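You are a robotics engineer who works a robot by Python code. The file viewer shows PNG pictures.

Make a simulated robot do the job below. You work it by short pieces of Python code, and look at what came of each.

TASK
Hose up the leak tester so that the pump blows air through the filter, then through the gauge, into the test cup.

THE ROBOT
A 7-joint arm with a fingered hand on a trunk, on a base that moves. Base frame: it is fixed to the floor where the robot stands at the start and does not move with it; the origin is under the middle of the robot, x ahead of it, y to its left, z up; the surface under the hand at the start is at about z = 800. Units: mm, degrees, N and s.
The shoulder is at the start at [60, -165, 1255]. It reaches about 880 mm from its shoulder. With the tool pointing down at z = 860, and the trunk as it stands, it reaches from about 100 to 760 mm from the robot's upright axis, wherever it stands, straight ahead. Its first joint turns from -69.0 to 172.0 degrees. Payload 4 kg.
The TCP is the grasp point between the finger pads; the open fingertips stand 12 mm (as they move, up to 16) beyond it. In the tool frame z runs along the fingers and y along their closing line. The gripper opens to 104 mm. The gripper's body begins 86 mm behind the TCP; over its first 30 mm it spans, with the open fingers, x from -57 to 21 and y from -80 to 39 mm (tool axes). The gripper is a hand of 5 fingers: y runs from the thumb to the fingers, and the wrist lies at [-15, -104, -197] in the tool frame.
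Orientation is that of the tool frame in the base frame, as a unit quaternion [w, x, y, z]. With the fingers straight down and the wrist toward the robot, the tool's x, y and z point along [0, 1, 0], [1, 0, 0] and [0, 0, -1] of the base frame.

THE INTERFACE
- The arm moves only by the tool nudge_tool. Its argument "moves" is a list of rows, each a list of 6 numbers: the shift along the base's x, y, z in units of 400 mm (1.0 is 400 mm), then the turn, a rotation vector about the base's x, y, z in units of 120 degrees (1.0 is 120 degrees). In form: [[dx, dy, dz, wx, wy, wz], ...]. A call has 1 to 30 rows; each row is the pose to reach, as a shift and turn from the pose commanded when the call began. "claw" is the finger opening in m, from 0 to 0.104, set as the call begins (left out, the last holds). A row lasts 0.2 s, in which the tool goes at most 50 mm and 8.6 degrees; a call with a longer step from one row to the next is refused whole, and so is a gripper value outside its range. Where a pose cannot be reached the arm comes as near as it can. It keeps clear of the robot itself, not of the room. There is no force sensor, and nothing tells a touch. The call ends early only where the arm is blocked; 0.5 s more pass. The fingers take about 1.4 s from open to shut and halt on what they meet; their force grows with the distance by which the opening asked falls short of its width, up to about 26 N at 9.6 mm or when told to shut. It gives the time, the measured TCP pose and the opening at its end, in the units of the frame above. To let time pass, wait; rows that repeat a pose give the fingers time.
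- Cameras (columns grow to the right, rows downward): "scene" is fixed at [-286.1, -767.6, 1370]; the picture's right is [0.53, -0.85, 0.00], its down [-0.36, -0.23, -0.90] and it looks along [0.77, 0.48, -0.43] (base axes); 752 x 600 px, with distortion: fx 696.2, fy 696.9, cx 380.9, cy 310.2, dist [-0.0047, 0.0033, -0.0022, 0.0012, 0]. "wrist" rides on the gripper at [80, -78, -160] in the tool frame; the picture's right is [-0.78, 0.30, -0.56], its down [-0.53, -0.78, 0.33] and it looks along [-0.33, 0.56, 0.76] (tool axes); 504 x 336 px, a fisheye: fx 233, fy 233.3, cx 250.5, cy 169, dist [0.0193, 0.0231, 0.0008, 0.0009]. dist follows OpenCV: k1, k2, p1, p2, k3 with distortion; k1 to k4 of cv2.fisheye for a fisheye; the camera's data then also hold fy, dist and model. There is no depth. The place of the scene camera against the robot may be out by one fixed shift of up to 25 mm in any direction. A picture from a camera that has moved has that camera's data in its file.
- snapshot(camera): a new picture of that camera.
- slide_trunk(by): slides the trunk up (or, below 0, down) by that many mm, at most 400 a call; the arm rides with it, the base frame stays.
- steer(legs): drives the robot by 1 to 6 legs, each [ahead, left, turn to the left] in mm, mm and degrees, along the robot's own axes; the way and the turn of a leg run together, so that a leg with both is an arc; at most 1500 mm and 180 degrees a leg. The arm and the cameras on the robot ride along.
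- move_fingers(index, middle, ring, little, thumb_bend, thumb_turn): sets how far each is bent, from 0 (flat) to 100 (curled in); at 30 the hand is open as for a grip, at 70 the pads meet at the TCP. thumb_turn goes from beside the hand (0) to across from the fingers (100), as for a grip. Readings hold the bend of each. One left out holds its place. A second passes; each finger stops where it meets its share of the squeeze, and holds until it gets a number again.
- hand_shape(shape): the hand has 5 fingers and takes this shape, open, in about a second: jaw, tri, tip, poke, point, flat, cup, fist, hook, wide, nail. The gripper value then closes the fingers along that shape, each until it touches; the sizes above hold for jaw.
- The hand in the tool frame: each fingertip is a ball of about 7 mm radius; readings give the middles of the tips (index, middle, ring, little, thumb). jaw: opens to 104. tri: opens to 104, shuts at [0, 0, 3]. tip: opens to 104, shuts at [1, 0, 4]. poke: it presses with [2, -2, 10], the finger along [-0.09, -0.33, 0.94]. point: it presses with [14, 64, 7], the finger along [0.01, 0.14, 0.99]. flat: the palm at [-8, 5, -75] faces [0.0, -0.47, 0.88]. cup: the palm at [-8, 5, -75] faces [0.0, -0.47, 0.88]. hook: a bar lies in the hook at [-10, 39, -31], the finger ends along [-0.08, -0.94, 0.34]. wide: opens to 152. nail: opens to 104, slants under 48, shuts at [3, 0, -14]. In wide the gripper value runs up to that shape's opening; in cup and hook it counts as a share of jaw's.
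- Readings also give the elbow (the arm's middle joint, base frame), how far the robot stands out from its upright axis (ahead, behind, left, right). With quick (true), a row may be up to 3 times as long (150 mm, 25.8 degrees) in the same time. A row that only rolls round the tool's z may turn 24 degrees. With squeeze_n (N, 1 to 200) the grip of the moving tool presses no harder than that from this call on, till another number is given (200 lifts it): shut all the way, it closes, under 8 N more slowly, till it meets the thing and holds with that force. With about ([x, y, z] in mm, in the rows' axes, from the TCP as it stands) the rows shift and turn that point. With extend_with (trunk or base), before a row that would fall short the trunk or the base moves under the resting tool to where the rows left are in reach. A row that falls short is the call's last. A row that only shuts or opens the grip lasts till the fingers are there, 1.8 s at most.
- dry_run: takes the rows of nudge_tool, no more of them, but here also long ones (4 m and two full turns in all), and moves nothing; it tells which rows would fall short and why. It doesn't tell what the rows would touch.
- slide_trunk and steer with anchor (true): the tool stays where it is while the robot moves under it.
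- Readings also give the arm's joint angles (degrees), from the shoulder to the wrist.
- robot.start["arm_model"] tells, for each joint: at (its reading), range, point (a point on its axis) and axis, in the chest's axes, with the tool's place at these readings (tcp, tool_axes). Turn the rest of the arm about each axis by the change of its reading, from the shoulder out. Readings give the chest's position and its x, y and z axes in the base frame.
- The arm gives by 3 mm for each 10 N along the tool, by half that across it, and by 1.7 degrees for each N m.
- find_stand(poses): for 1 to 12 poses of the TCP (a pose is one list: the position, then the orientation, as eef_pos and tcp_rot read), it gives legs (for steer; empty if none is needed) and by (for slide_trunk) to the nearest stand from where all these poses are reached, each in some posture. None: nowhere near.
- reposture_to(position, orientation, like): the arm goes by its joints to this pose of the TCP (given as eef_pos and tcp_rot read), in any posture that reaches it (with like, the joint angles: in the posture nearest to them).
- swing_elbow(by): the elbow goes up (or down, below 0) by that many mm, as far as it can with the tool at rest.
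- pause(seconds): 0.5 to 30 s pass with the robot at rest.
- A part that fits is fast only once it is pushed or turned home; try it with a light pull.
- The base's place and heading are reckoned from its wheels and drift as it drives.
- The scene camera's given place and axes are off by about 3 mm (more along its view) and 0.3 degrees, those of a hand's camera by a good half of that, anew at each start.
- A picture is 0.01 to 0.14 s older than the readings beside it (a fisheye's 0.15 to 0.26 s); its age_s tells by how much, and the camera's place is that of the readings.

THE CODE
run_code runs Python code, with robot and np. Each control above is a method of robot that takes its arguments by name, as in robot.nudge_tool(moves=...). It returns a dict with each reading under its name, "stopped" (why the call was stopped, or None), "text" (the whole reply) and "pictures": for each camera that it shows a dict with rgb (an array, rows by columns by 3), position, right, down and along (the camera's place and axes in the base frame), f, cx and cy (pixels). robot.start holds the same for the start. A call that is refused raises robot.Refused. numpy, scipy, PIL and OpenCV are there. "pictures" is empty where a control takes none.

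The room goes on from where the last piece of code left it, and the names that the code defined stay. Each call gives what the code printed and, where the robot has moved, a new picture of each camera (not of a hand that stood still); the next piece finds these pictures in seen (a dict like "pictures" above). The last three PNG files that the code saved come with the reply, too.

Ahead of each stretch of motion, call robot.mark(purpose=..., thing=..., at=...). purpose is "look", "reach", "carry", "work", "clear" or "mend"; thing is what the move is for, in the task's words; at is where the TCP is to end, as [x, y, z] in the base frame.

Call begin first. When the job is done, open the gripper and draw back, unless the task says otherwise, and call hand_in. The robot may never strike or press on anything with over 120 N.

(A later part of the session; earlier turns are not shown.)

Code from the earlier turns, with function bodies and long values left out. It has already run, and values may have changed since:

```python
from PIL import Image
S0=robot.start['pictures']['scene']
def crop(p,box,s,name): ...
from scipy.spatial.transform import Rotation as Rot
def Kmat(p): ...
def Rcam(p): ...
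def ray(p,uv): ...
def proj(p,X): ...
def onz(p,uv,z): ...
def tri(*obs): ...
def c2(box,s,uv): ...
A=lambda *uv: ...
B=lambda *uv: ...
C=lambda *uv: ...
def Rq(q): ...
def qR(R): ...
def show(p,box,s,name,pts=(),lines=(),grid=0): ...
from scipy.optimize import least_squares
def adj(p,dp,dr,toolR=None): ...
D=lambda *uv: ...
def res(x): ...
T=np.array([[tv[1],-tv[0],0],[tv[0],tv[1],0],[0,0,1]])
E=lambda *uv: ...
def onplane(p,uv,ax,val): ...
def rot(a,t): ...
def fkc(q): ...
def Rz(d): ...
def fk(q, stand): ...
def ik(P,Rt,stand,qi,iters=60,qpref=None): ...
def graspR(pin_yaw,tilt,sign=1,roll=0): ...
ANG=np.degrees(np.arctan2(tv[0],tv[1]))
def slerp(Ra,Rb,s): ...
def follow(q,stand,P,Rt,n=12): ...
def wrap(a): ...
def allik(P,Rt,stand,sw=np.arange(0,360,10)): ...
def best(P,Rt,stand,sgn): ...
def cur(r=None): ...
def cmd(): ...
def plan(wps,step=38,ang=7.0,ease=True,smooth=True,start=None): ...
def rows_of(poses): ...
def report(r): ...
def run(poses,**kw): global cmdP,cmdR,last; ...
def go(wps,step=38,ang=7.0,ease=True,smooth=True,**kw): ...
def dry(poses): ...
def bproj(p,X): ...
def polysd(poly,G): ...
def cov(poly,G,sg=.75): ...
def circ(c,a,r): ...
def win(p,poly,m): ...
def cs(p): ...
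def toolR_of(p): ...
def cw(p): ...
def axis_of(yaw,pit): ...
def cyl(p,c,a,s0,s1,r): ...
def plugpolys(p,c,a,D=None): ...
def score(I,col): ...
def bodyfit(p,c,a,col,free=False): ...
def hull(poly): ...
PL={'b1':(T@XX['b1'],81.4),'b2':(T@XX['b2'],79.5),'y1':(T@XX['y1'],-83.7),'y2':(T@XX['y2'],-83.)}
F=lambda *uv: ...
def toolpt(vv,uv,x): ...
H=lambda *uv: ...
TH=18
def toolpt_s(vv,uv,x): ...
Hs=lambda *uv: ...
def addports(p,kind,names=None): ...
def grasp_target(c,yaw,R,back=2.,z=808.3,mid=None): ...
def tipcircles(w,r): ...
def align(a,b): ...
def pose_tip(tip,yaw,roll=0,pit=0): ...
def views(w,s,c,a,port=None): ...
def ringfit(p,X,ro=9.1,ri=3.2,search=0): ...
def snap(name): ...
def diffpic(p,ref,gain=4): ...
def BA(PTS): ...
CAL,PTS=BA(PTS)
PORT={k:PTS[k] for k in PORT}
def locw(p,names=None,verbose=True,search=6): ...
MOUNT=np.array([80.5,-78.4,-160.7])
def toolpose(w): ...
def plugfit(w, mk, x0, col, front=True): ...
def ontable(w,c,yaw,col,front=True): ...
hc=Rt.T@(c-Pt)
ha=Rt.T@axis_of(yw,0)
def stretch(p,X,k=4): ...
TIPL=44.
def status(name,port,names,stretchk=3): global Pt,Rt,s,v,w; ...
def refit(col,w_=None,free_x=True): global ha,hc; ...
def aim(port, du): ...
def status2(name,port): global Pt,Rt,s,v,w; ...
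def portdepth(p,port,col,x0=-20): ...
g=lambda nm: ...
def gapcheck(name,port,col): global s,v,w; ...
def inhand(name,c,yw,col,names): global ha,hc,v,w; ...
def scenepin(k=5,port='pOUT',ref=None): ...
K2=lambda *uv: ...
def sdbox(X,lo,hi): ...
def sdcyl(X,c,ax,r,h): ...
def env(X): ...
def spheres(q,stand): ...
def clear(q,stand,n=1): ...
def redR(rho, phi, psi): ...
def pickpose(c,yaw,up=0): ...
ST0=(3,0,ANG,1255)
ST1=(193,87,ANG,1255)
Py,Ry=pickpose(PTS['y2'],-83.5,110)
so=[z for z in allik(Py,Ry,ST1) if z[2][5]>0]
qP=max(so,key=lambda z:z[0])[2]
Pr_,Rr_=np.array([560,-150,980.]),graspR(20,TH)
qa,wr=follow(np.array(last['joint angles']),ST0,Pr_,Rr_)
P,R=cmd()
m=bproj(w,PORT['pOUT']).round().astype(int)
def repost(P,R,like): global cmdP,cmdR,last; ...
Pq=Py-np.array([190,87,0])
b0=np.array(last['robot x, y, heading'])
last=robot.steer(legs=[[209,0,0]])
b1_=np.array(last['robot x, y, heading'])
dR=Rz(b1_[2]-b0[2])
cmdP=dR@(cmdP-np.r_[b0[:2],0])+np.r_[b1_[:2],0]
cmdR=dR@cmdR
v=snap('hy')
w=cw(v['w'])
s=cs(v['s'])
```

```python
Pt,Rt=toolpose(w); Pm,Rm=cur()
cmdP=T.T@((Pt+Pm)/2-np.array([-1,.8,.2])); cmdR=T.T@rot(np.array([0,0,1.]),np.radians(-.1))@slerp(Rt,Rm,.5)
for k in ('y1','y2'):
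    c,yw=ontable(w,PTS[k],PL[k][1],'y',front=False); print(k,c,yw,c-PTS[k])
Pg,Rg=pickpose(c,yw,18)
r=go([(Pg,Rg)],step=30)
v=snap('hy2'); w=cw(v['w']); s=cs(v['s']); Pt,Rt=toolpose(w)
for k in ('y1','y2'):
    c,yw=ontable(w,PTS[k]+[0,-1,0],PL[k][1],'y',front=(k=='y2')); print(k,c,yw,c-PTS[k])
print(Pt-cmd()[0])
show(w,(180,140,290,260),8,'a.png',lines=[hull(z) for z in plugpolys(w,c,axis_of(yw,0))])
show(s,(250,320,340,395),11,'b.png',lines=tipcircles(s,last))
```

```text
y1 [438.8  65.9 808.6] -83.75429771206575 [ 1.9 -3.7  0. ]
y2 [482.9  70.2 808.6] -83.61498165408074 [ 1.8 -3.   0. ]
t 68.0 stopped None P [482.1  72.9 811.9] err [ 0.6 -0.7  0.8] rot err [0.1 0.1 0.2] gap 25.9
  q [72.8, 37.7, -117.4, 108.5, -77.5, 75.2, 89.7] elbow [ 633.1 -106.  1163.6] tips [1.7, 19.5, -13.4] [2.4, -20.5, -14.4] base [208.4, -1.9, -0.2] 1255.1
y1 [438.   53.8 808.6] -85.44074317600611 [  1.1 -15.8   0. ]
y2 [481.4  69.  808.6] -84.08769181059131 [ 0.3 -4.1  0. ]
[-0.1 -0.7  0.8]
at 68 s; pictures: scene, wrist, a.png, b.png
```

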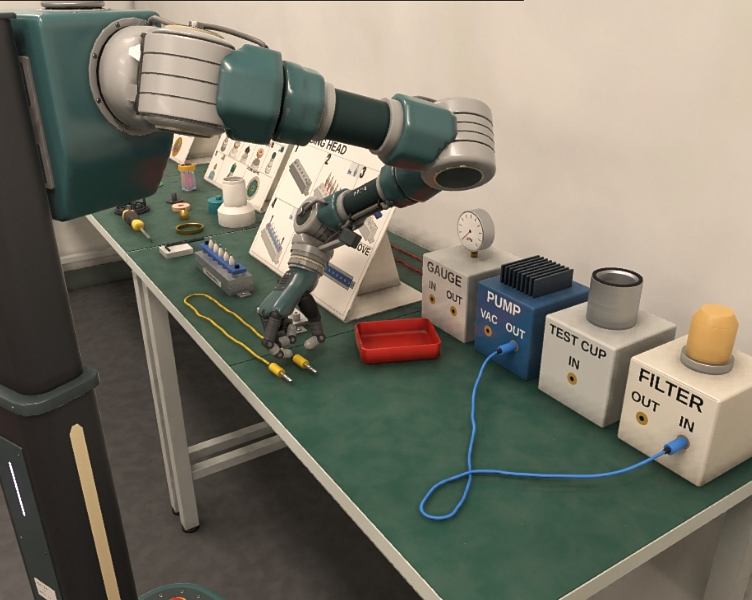

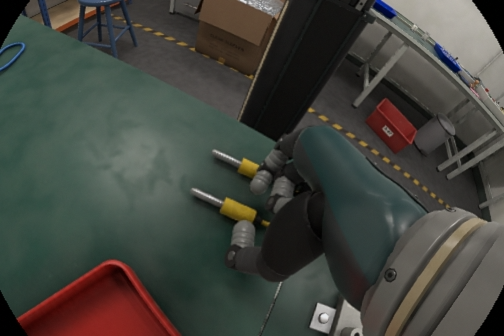

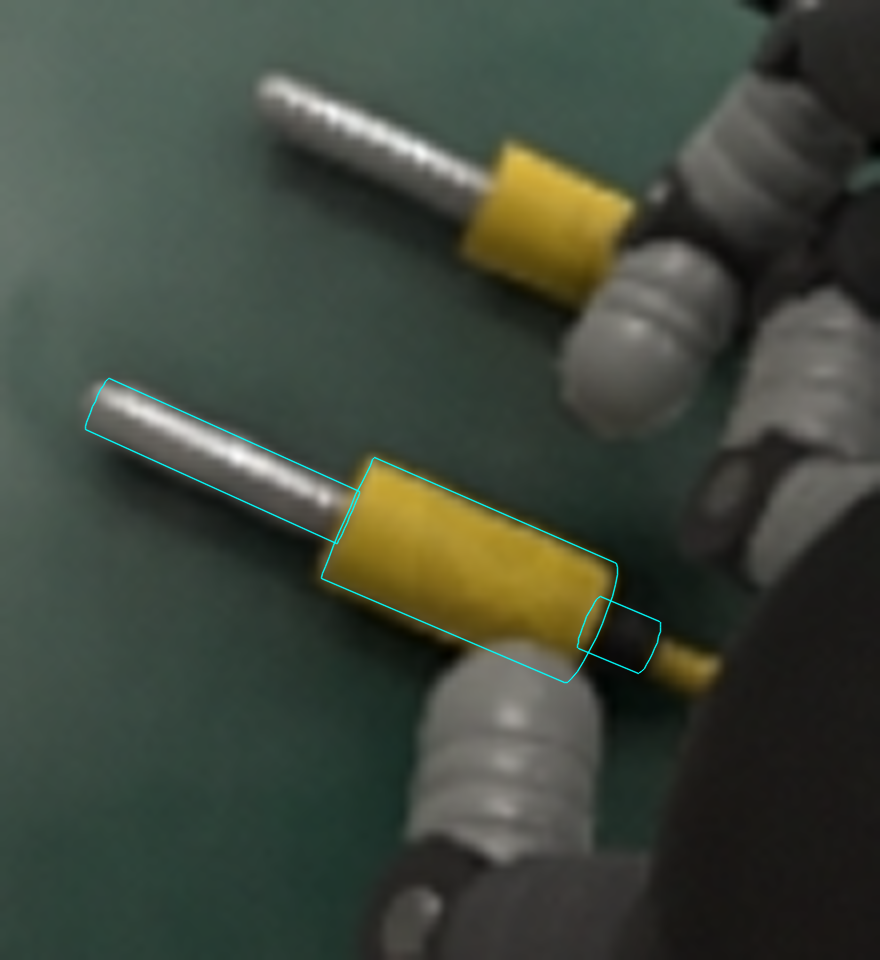

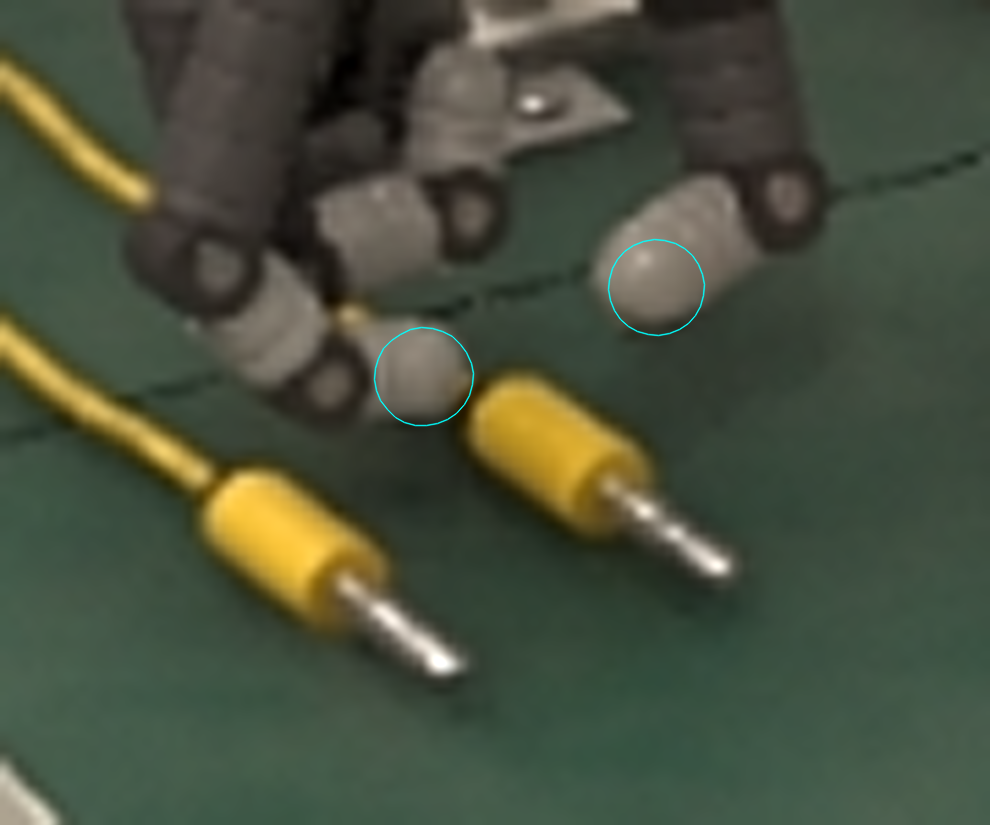

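```python
def avgw(p,rs):
    # wrist camera with its pose averaged with the call readings taken at the same place
    w=cw(p); P_,R_=toolpose(w); Ps=[P_]+[cur(r_)[0] for r_ in rs]; Rs=Rot.from_matrix(np.array([R_]+[cur(r_)[1] for r_ in rs])).mean().as_matrix()
    dR_=Rs@R_.T; pos=np.mean(Ps,0)+Rs@(MOUNT+CAL[6:9])
    return adj(w,T.T@pos-w['position'],T.T@np.degrees(Rot.from_matrix(dR_).as_rotvec()))
def pick(name,c,yw,col,side=0.,e=None):
    global v,w,s,hc,ha
    e=(toolpose(w)[0]+cur()[0])/2-cmd()[0] if e is None else e; e[2]=0.3
    Pg,Rg=pickpose(c,yw); Pg=Pg-side*Rg[:,1]
    r1=go([(Pg-e,Rg)],step=9,claw=0.025); r2=run([cmd()],claw=0.0,squeeze_n=5)
    v=snap(name); w=avgw(v['w'],[r1,r2]); s=cs(v['s']); c,yw=ontable(w,c,yw,col); Pt,Rt=toolpose(w)
    hc=Rt.T@(c-Pt); ha=Rt.T@axis_of(yw,0); print('plug',c,round(yw,1),'tool',Pt,'in hand',hc,ha.round(3).tolist())
    show(w,(170,165,275,230),10,'c.png',lines=[hull(z) for z in plugpolys(w,c,axis_of(yw,0))])
    m=bproj(s,c).round().astype(int); show(s,(m[0]-40,m[1]-35,m[0]+40,m[1]+30),12,'b.png')
pick('cy2',c,yw,'y',side=1.)
```

```text
t 69.1 stopped None P [480.7  74.5 793.3] err [-0.1  1.3  0.5] rot err [0.1 0.4 0.2] gap 25.4
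  q [70.6, 36.7, -117.7, 105.7, -78.1, 74.0, 88.5] elbow [ 630.7 -102.9 1152.2] tips [2.5, 18.7, -14.0] [2.1, -19.8, -15.2] base [208.4, -1.9, -0.2] 1255.0
t 70.3 stopped None P [481.   74.3 793.1] err [0.2 1.1 0.3] rot err [0.2 0.1 0.2] gap 10.7
  q [70.6, 36.7, -117.8, 105.8, -78.4, 73.9, 88.7] elbow [ 630.7 -102.9 1152.2] tips [3.0, 10.3, -14.5] [3.0, -15.8, -15.0] base [208.4, -1.9, -0.2] 1255.0
plug [482.8  70.8 808.6] -83.6 tool [480.6  74.4 793.1] in hand [  8.3  -1.7 -13.6] [0.951, -0.005, 0.308]
at 70 s; pictures: scene, wrist, c.png, b.png
```

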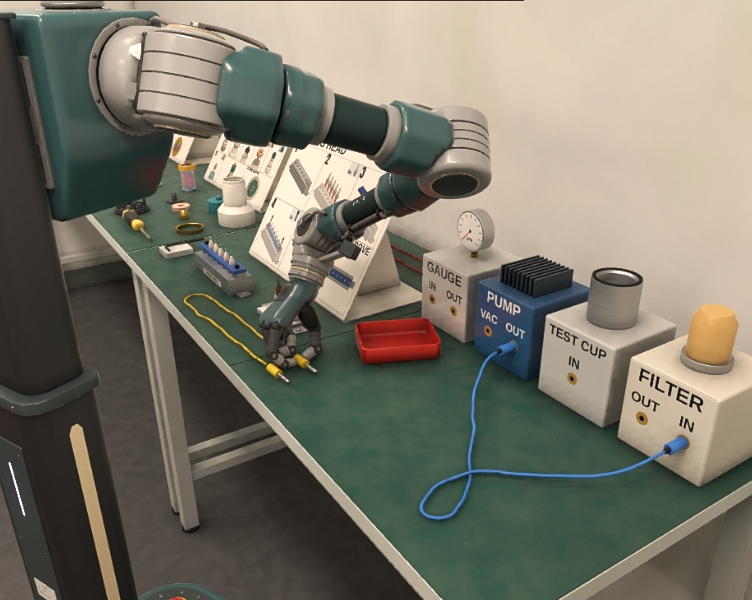

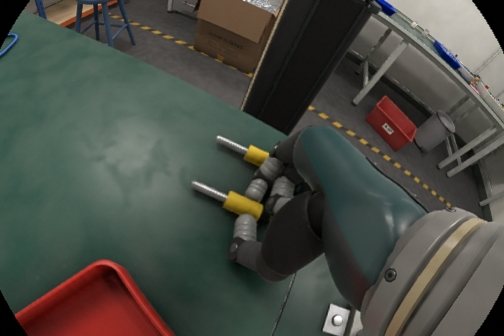

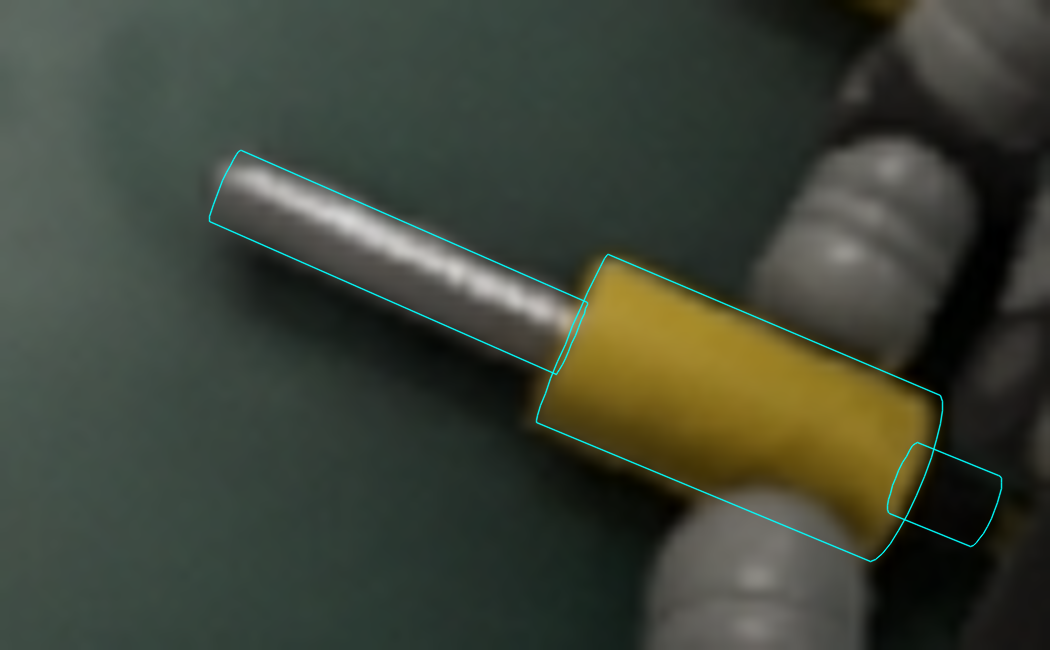

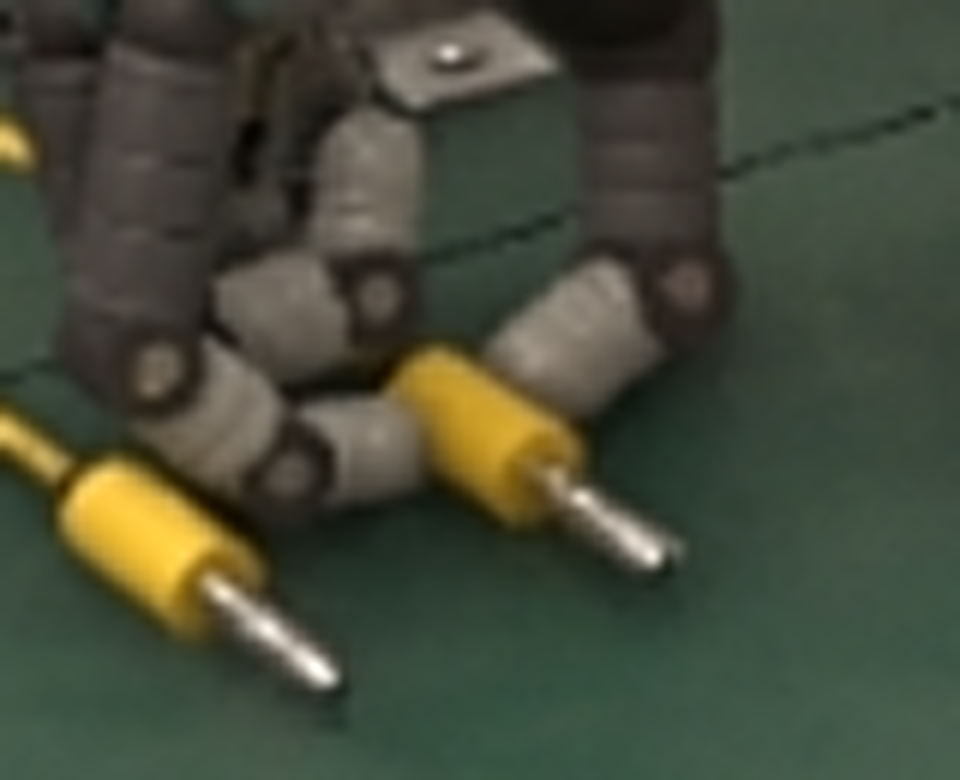

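```python
STN=lambda:(*(T@np.r_[last['robot x, y, heading'][:2],0])[:2],ANG+last['robot x, y, heading'][2],last['chest position'][2])
def sim(poses,every=3):
    q=np.array(last['joint angles'],float); st_=STN(); out=[]
    for i,(P_,R_) in enumerate(poses):
        q,wr=follow(q,st_,P_,R_,2); c_=clear(q,st_,2)
        if i%every==0 or i==len(poses)-1: print(i,P_.round(),q.round(),round(wr,1),c_)
    return q
DR=np.array([1.,-3,0])
P,R=cmd(); Pg,Rg=pose_tip(PORT['gIN']+DR+[-14,0,0],0,13)
pl=[(P+[0,0,h],R) for h in (6,14)]+plan([pose_tip((520,5,858),-66),pose_tip((630,25,872),-26,7),pose_tip((700,62,862),-5,12),(Pg,Rg)],step=26,ang=7,start=(P+[0,0,14],R))
sim(pl+[pose_tip(PORT['gIN']+[34,0,0],0,13)],2); dry(pl)
```

```text
0 [481.  73. 799.] [  71.   38. -118.  106.  -78.   74.   88.] 0.0 [(29, 'spare', 'palm4'), (43, 'tray', 'tprox')]
2 [484.  66. 817.] [  73.   39. -118.  109.  -78.   77.   87.] 0.0 [(42, 'tray', 'tIP'), (45, 'spare', 'palm4')]
4 [499.  48. 842.] [  78.   39. -120.  114.  -81.   84.   80.] 0.0 [(40, 'tray', 'tIP'), (74, 'spare', 'cuff1')]
6 [523.  47. 850.] [  81.   37. -122.  116.  -87.   87.   72.] 0.0 [(38, 'tray', 'tIP'), (83, 'spare', 'cuff1')]
8 [555.  46. 855.] [  84.   37. -124.  118.  -93.   90.   63.] 0.0 [(37, 'tray', 'tIP'), (86, 'spare', 'tprox')]
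10 [590.  46. 856.] [  87.   38. -127.  119. -102.   90.   52.] 0.0 [(33, 'tray', 'iDIP'), (82, 'sign', 'tIP')]
12 [631.  61. 851.] [  89.   39. -129.  117. -110.   86.   38.] 0.0 [(26, 'tray', 'iDIP'), (56, 'sign', 'tIP')]
14 [673.  71. 840.] [  90.   40. -131.  113. -116.   81.   26.] 0.0 [(13, 'tray', 'iDIP'), (40, 'sign', 'tprox')]
16 [730.  75. 836.] [  90.   39. -130.  103. -114.   77.   16.] 0.0 [(8, 'gauge', 'iDIP'), (10, 'tray', 'iDIP')]
every row is in reach
fingertips at the last pose, as now bent (base frame): [[644.0, -230.0, 848.0], [627.0, -214.0, 879.0], [612.0, -204.0, 882.0], [601.0, -199.0, 885.0], [654.0, -207.0, 854.0]]
at 70 s; pictures: scene, wrist
```

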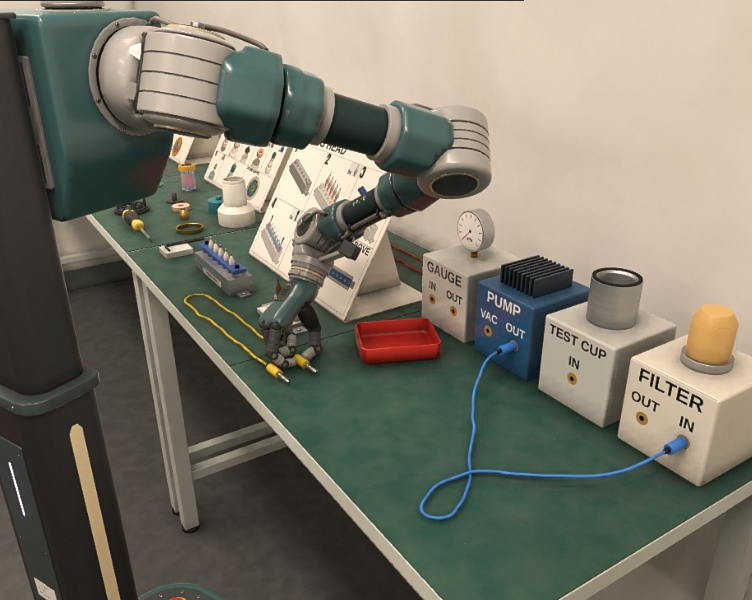

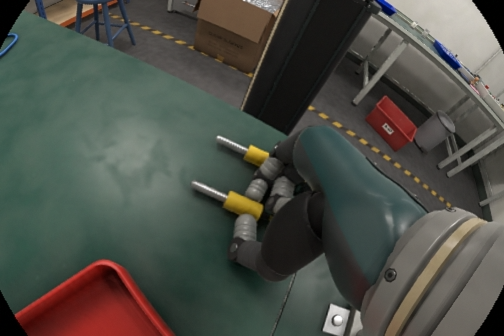

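```python
robot.mark(purpose="carry",thing="yellow hose plug to gauge IN",at=list(T.T@Pg))
r=run(pl)
def locw2(p,names,dr,sig=2.5,rs=()):
    # rings fix the camera in bench axes; dr is the guess of the base's drift
    w=avgw(p,list(rs)); w=adj(w,-T.T@dr,np.zeros(3)); ob=[]
    for k in names:
        uv=bproj(w,PORT[k])
        if 12<uv[0]<492 and 12<uv[1]<324: ob.append((k,ringfit(w,PORT[k],search=8)))
    f=lambda x:np.r_[np.concatenate([(bproj(adj(w,T.T@x[:3],T.T@x[3:]),PORT[k])-o)/.2 for k,o in ob]),x[:3]/[sig,sig,.6],x[3:]/[.12,.12,.25]]
    so=least_squares(f,np.zeros(6),loss='soft_l1',f_scale=2); print('loc',[k for k,_ in ob],so.x.round(2).tolist(),round(so.cost,1))
    return adj(w,T.T@so.x[:3],T.T@so.x[3:])
def before(name,port,names,col):
    global v,w,s,Pt,Rt
    v=snap(name); w=locw2(v['w'],names,DR,rs=[last]); s=cs(v['s']); Pt,Rt=toolpose(w)
    refit(col); a=Rt@ha
    print('tip-port',(Pt+Rt@(hc+ha*TIPL)-PORT[port]).round(2).tolist(),'yaw,pitch',np.degrees([np.arctan2(a[1],a[0]),np.arcsin(a[2])]).round(2).tolist(),'true-cmd',Pt-cmd()[0],'true-read',Pt-cur()[0])
    views(w,s,Pt+Rt@hc,Rt@ha,port); scenepin(3)
before('at3','gIN',['gIN','gOUT','pVAC'],'y')
```

```text
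t 73.9 stopped None P [683.6  72.  838.4] err [ 0.7 -0.3  2.3] rot err [0.2 0.1 0.1] gap 8.6
  q [86.2, 42.0, -125.5, 112.6, -118.5, 84.2, 22.9] elbow [ 640.5 -128.5 1220.5] tips [4.6, 10.7, -12.9] [3.3, -13.2, -15.9] base [208.4, -1.9, -0.2] 1250.6
loc ['gIN', 'gOUT', 'pVAC'] [-2.63, -1.88, -1.21, 0.11, 0.04, 1.17] 30.4
refit [0.92, -0.43, 0.33] [  9.2  -2.1 -13.3] [0.951, 0.001, 0.308]
tip-port [-15.23, -1.39, 0.41] yaw,pitch [0.83, -0.21] true-cmd [-3.2  0.5  0.5] true-read [-3.9  0.9 -1.8]
a.png box 157 147 9
b.png box 371 268 11
at 74 s; pictures: scene, wrist, c.png, a.png, b.png
```

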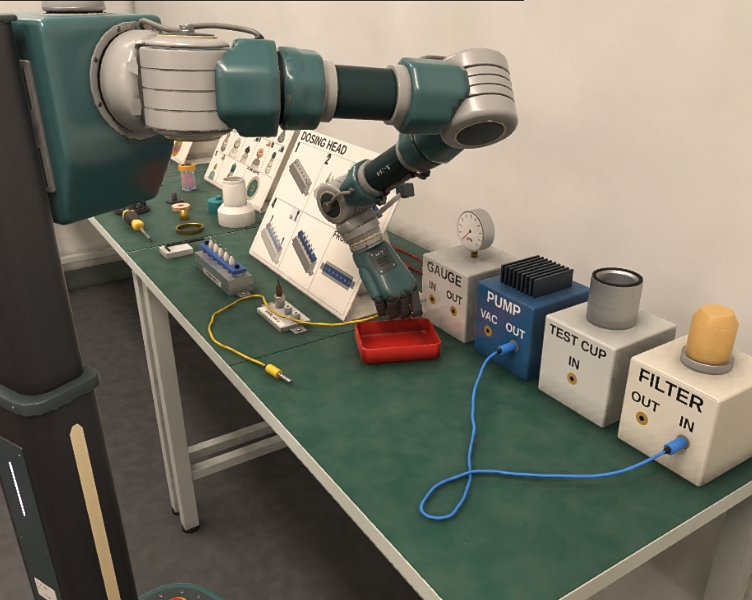

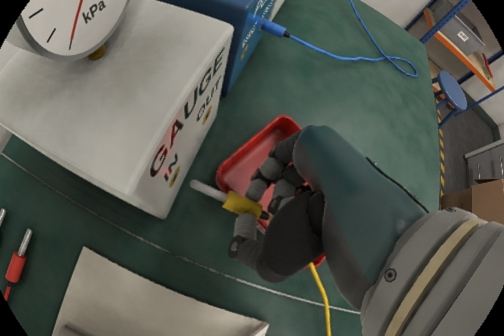

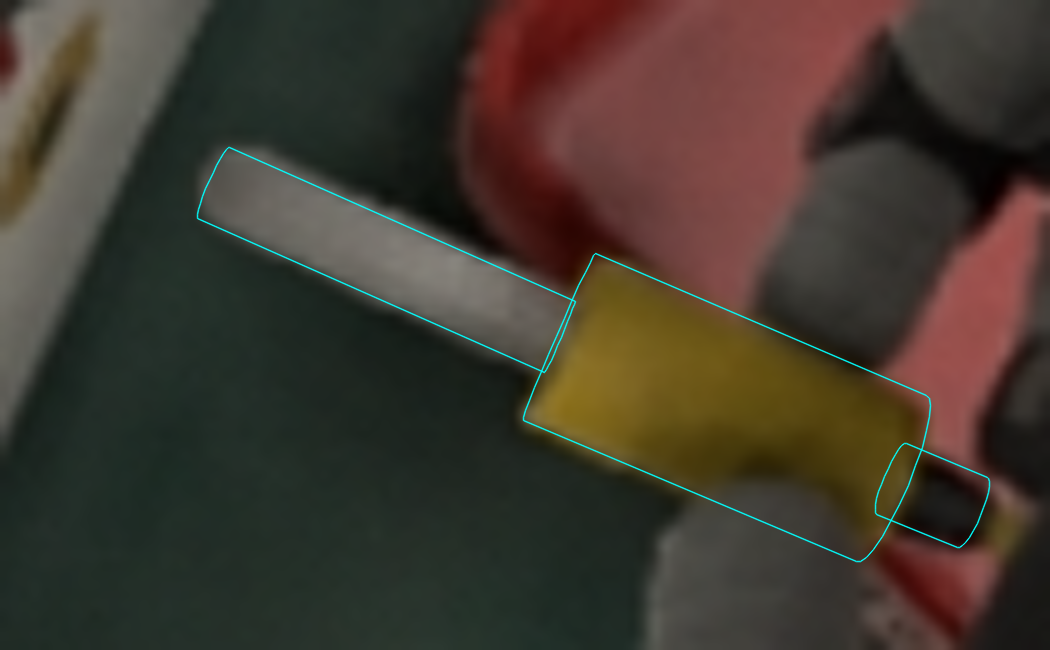

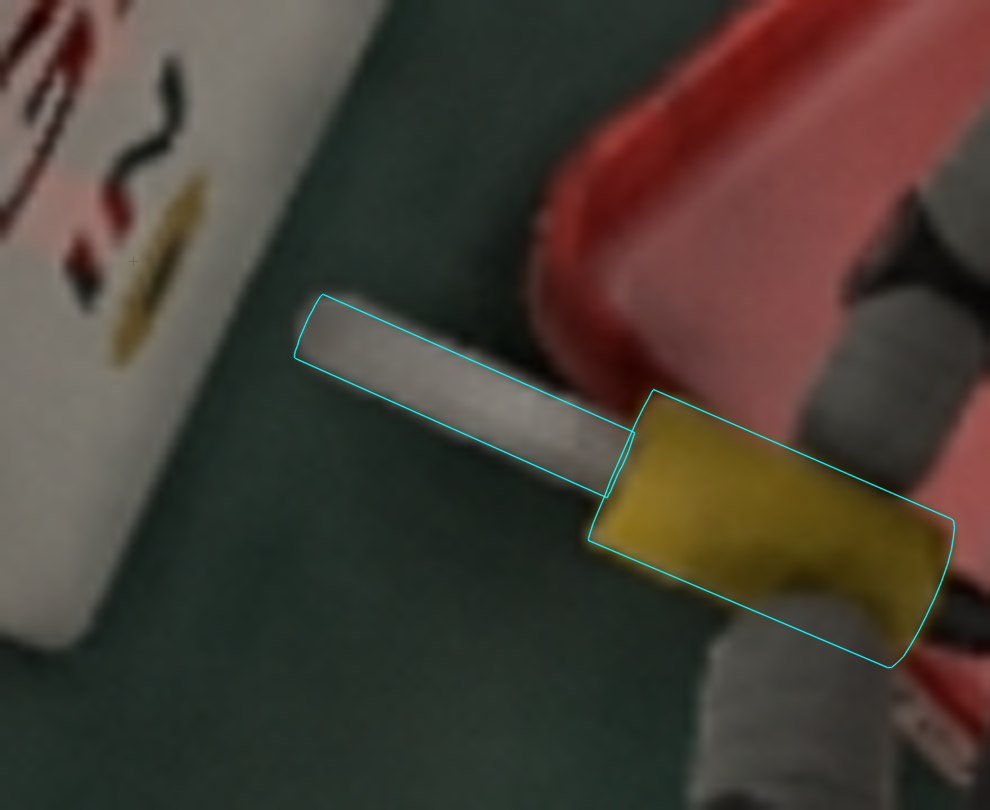

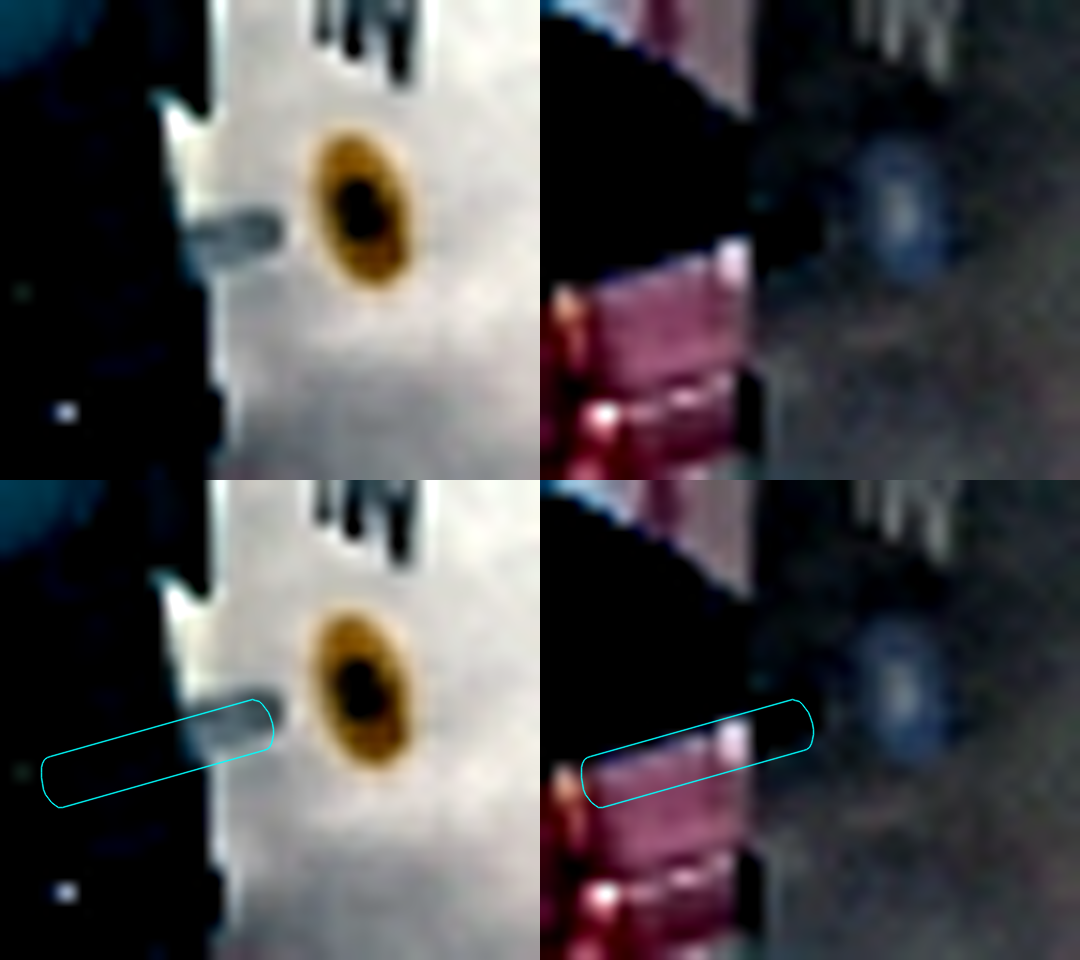

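```python
show(v['s'],(195,260,365,390),6,'a.png')
w0=adj(avgw(v['w'],[last]),-T.T@DR,np.zeros(3))
for k in ['gIN','gOUT','pVAC','tIN']: print(k,bproj(w0,PORT[k]),ringfit(w0,PORT[k],search=8),ringfit(w0,PORT[k],search=0))
show(w0,(150,10,290,200),6,'b.png',pts=[bproj(w0,PORT[k]) for k in PORT])
show(S0,(245,270,325,345),10,'c.png')
```

```text
gIN [174.3 176.2] [170.6 175.4] [174.4 176.8]
gOUT [206.2 115.2] [206.7 115.1] [206.7 115.1]
pVAC [243.   52.3] [243.9  51.7] [243.9  51.7]
tIN [285.5 -11.9] [285.5 -11.9] [285.5 -11.9]
at 74 s; pictures: a.png, b.png, c.png
```

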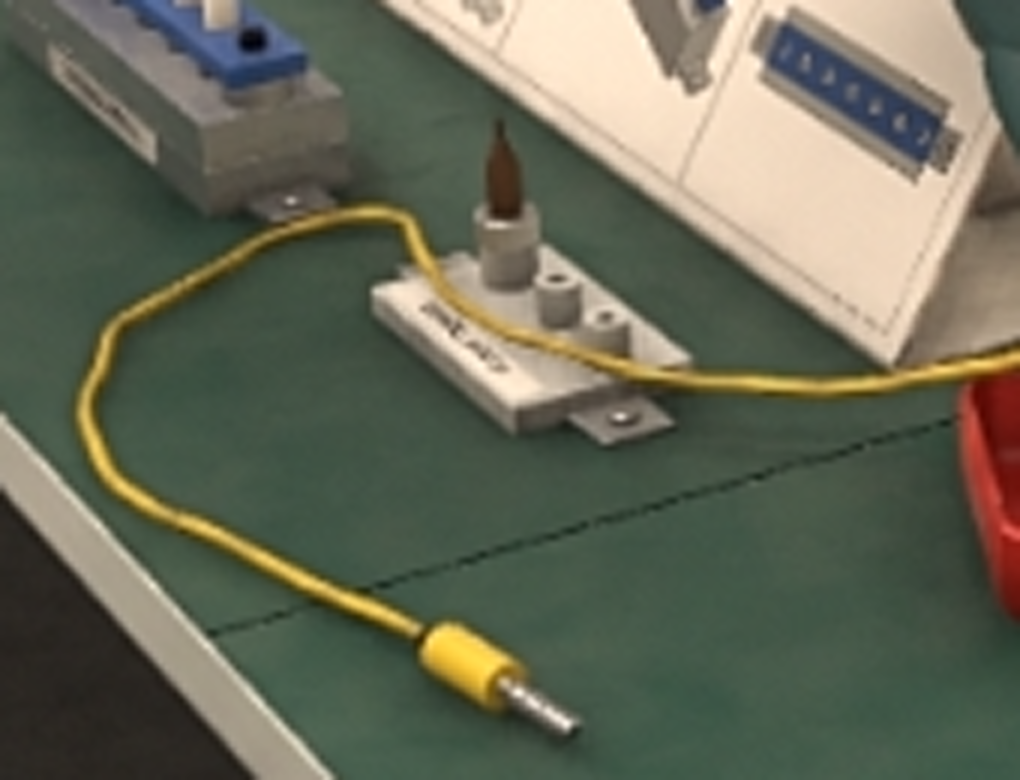

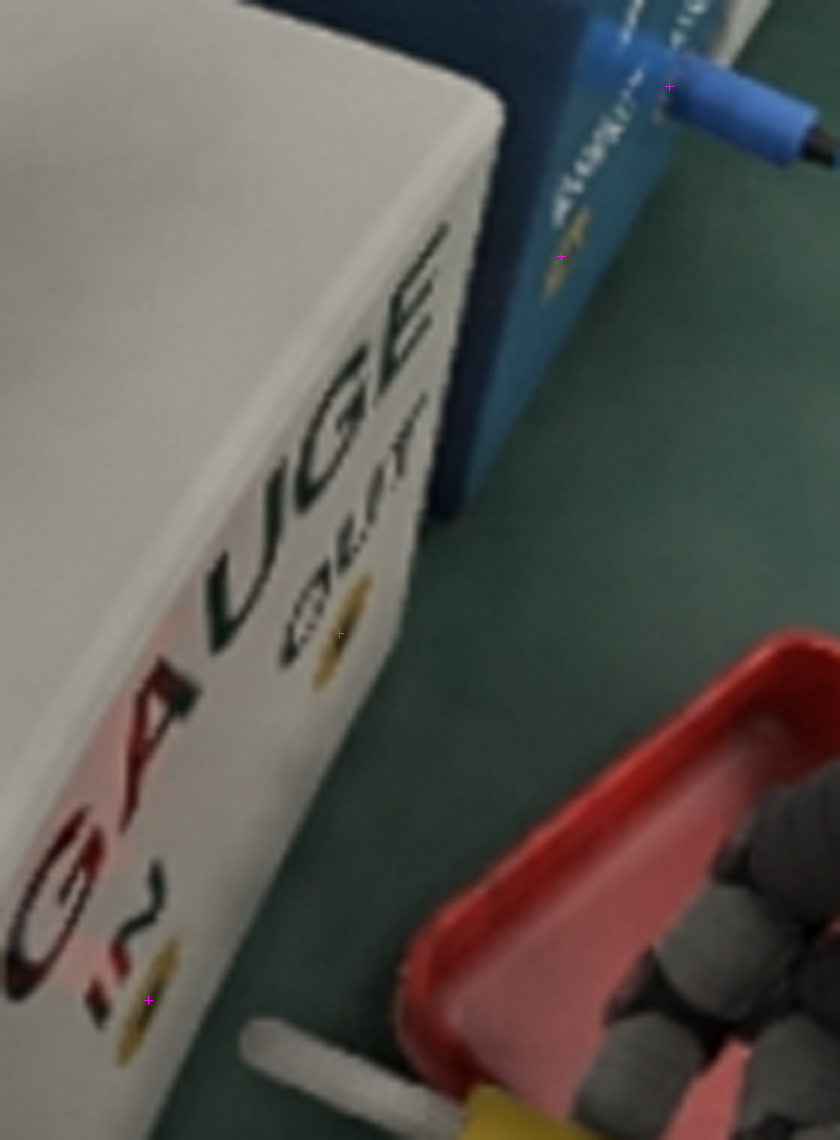

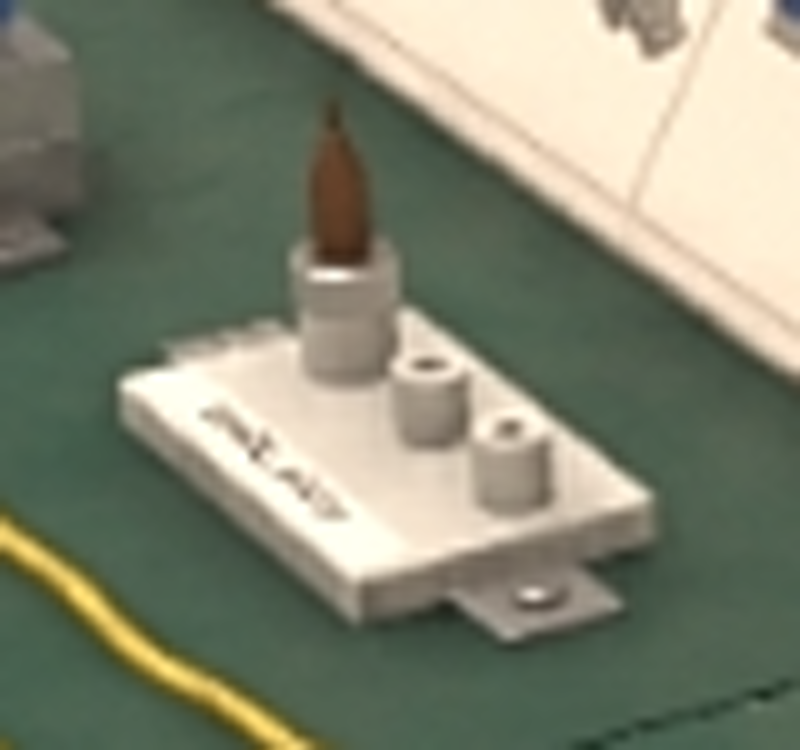

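```python
def locw2(p,names,dr,sig=1.5,rs=(),search=0):
    w=avgw(p,list(rs)); w=adj(w,-T.T@dr,np.zeros(3)); ob=[]
    for k in names:
        uv=bproj(w,PORT[k])
        if 12<uv[0]<492 and 12<uv[1]<324: ob.append((k,ringfit(w,PORT[k],search=search)))
    f=lambda x:np.r_[np.concatenate([(bproj(adj(w,T.T@x[:3],T.T@x[3:]),PORT[k])-o)/.2 for k,o in ob]),x[:3]/[sig,sig,.6],x[3:]/[.12,.12,.25]]
    so=least_squares(f,np.zeros(6),loss='soft_l1',f_scale=2); print('loc',[k for k,_ in ob],so.x.round(2).tolist(),round(so.cost,1))
    return adj(w,T.T@so.x[:3],T.T@so.x[3:])
def scenepin(k=4):
    c_,a_=Pt+Rt@hc,Rt@ha; X=c_+a_*(TIPL-2); m=bproj(s,X).round().astype(int); box=(m[0]-14,m[1]-14,m[0]+16,m[1]+14); ims=[]
    tipp=bproj(s,np.r_[circ(c_+a_*14,a_,3),circ(c_+a_*(TIPL-1.5),a_,3),circ(c_+a_*TIPL,a_,1.3)])
    for q,L in ((stretch(s,c_+a_*(TIPL+1),k),()),(stretch(s,c_+a_*(TIPL+1),k),[hull(tipp)])):
        show(q,box,18,'b.png',lines=L); ims.append(np.array(Image.open('b.png')))
    Image.fromarray(np.hstack(ims)).save('b.png')
def before(name,port,names,col,new=True):
    global v,w,s,Pt,Rt
    if new: v=snap(name)
    w=locw2(v['w'],names,DR,rs=[last]); s=cs(v['s']); Pt,Rt=toolpose(w)
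    refit(col); a=Rt@ha
    print('tip-port',(Pt+Rt@(hc+ha*TIPL)-PORT[port]).round(2).tolist(),'yaw,pitch',np.degrees([np.arctan2(a[1],a[0]),np.arcsin(a[2])]).round(2).tolist(),'true-cmd',Pt-cmd()[0],'true-read',Pt-cur()[0])
    views(w,s,Pt+Rt@hc,Rt@ha,port); scenepin(3)
before('at3','gIN',['gIN','gOUT','pVAC'],'y',False)
```

```text
loc ['gIN', 'gOUT', 'pVAC'] [0.54, -0.98, -1.23, 0.12, 0.01, 0.09] 3.1
refit [0.0, -0.0, 0.01] [  9.2  -2.1 -13.3] [0.951, 0.001, 0.308]
tip-port [-12.65, -0.92, 0.4] yaw,pitch [-0.27, -0.19] true-cmd [-0.6  1.9  0.5] true-read [-1.3  2.3 -1.8]
a.png box 157 147 9
b.png box 372 268 11
at 74 s; pictures: c.png, a.png, b.png
```

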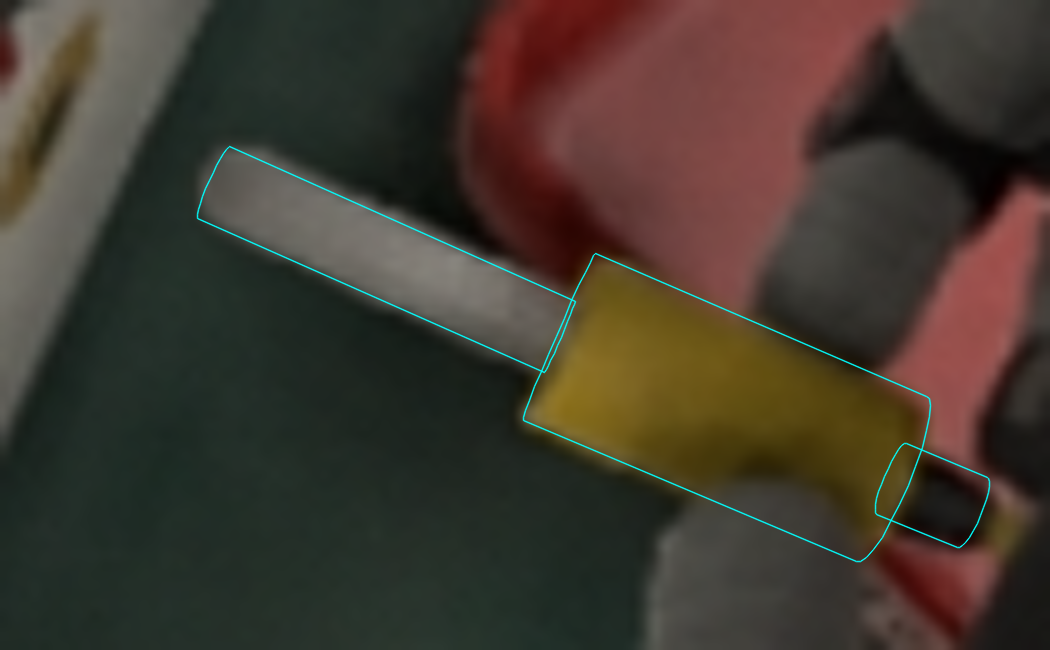

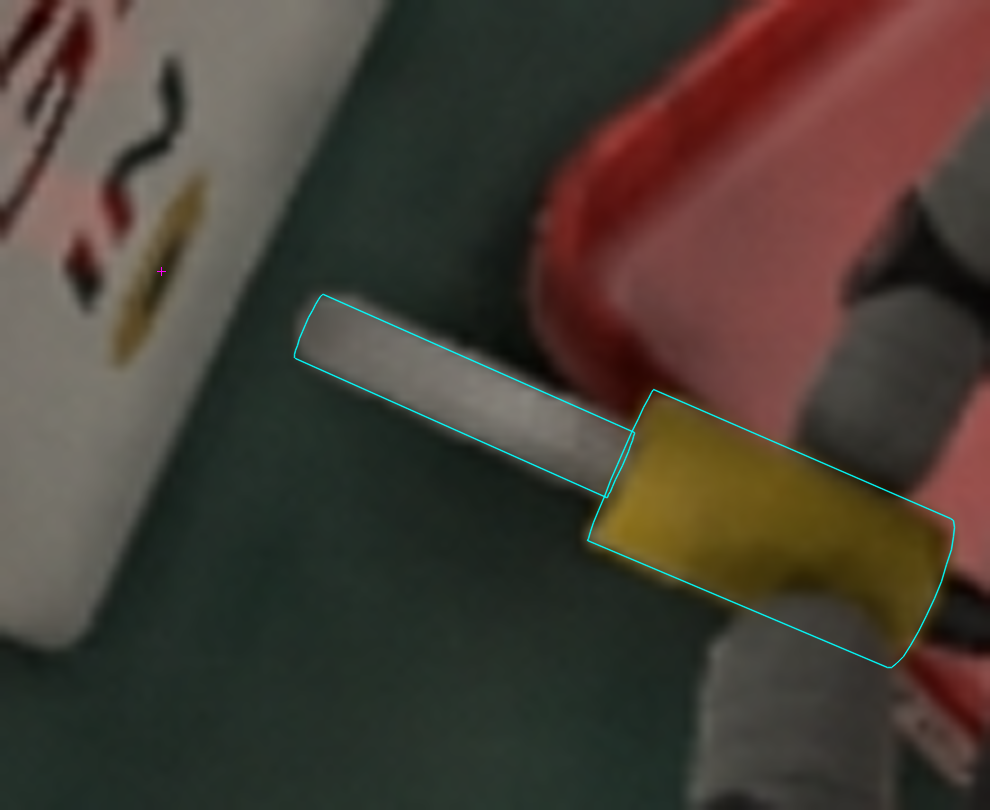

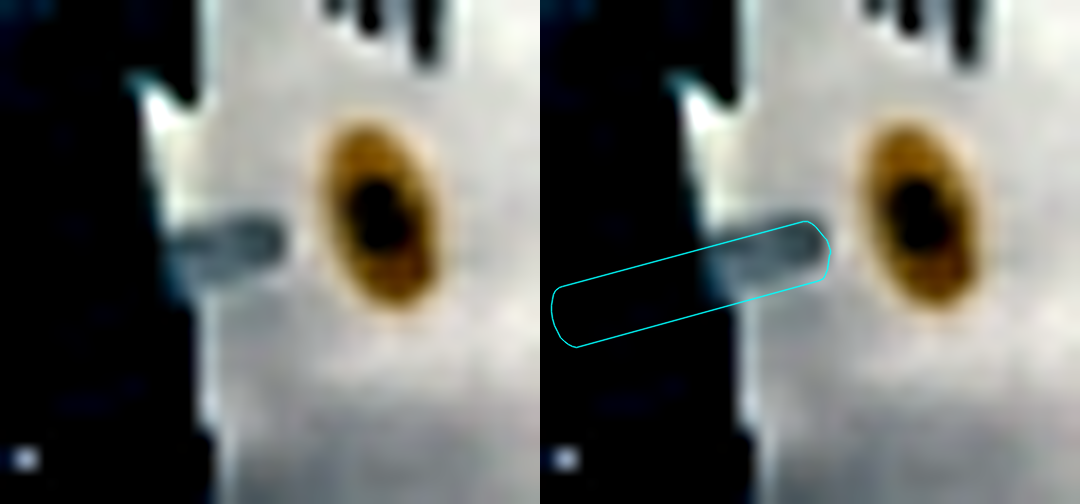

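```python
robot.mark(purpose="work",thing="yellow hose plug into gauge IN",at=list(T.T@aim('gIN',33)[0]))
Pt=Pt+[0,0,0.5]
r=run([aim('gIN',d_) for d_ in (-8,-4,-1.5,1,4,8,12)])
def status2(name,port):
    global v,w,s,Pt,Rt
    v=snap(name); w=adj(avgw(v['w'],[last]),-T.T@DR,np.zeros(3)); s=cs(v['s']); Pt,Rt=toolpose(w)
    print('model tip-port',(Pt+Rt@(hc+ha*TIPL)-PORT[port]).round(1).tolist(),'read-cmd',cur()[0]-cmd()[0])
    q=dict(w); q['rgb']=np.clip(w['rgb'].astype(float)*1.5,0,255).astype(np.uint8)
    show(q,(175,160,295,240),9,'a.png',lines=[hull(z) for z in plugpolys(w,Pt+Rt@hc,Rt@ha)[:2]],pts=[bproj(w,PORT[port])])
DR=np.array([.7,-2.3,.6])
status2('in3','gIN')
```

```text
t 76.0 stopped None P [705.9  71.4 835.1] err [-1.7 -1.6  0.1] rot err [-0.1 -0.   0.2] gap 8.7
  q [86.5, 41.9, -125.2, 108.7, -118.3, 83.0, 19.1] elbow [ 640.4 -126.3 1225.4] tips [4.6, 10.7, -12.9] [2.3, -14.4, -14.7] base [208.4, -1.9, -0.2] 1250.6
model tip-port [9.7, -0.9, -0.8] read-cmd [-1.7 -1.6  0.1]
at 76 s; pictures: scene, wrist, a.png
```

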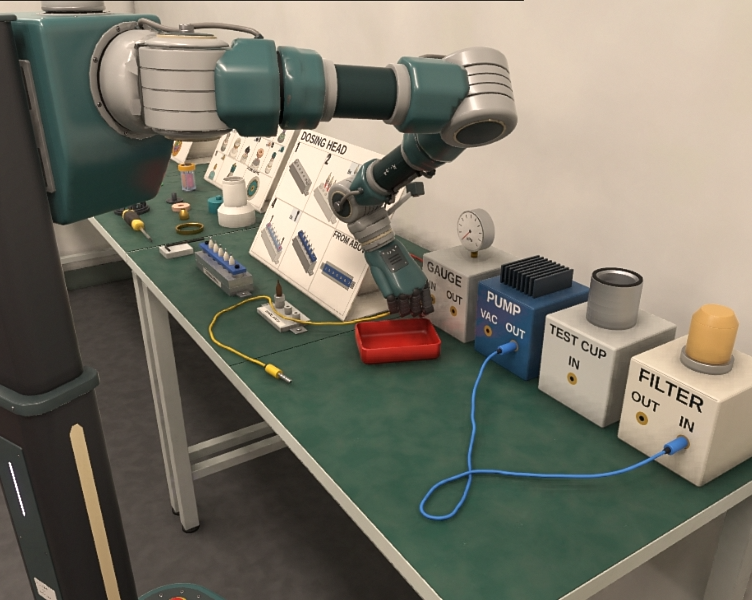

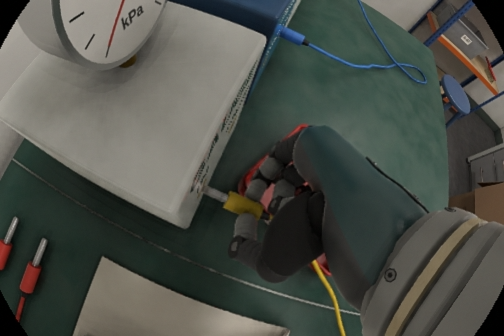

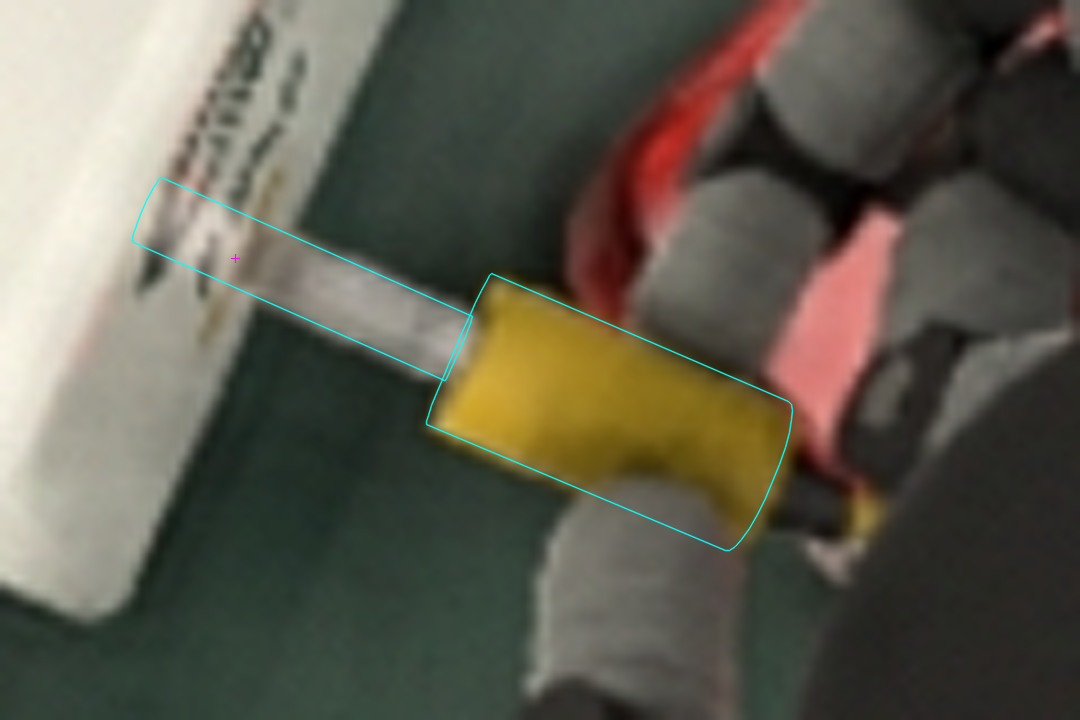

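```python
P,R=cmd()
r=run([(P+[d_,0,0],R) for d_ in (1,2.5,5,9,14,19,23,26.5,28.5)],squeeze_n=200)
status2('home3','gIN')
```

```text
t 78.2 stopped None P [730.1  72.7 835. ] err [-6.1 -0.4 -0. ] rot err [0.  0.1 0.3] gap 7.8
  q [86.6, 41.8, -124.5, 104.1, -117.1, 81.4, 14.6] elbow [ 639.9 -130.8 1222.9] tips [3.6, 8.7, -14.1] [1.2, -11.2, -15.7] base [208.4, -1.8, -0.2] 1251.7
model tip-port [33.9, 0.4, -2.1] read-cmd [-6.1 -0.4 -0. ]
at 78 s; pictures: scene, wrist, a.png
```

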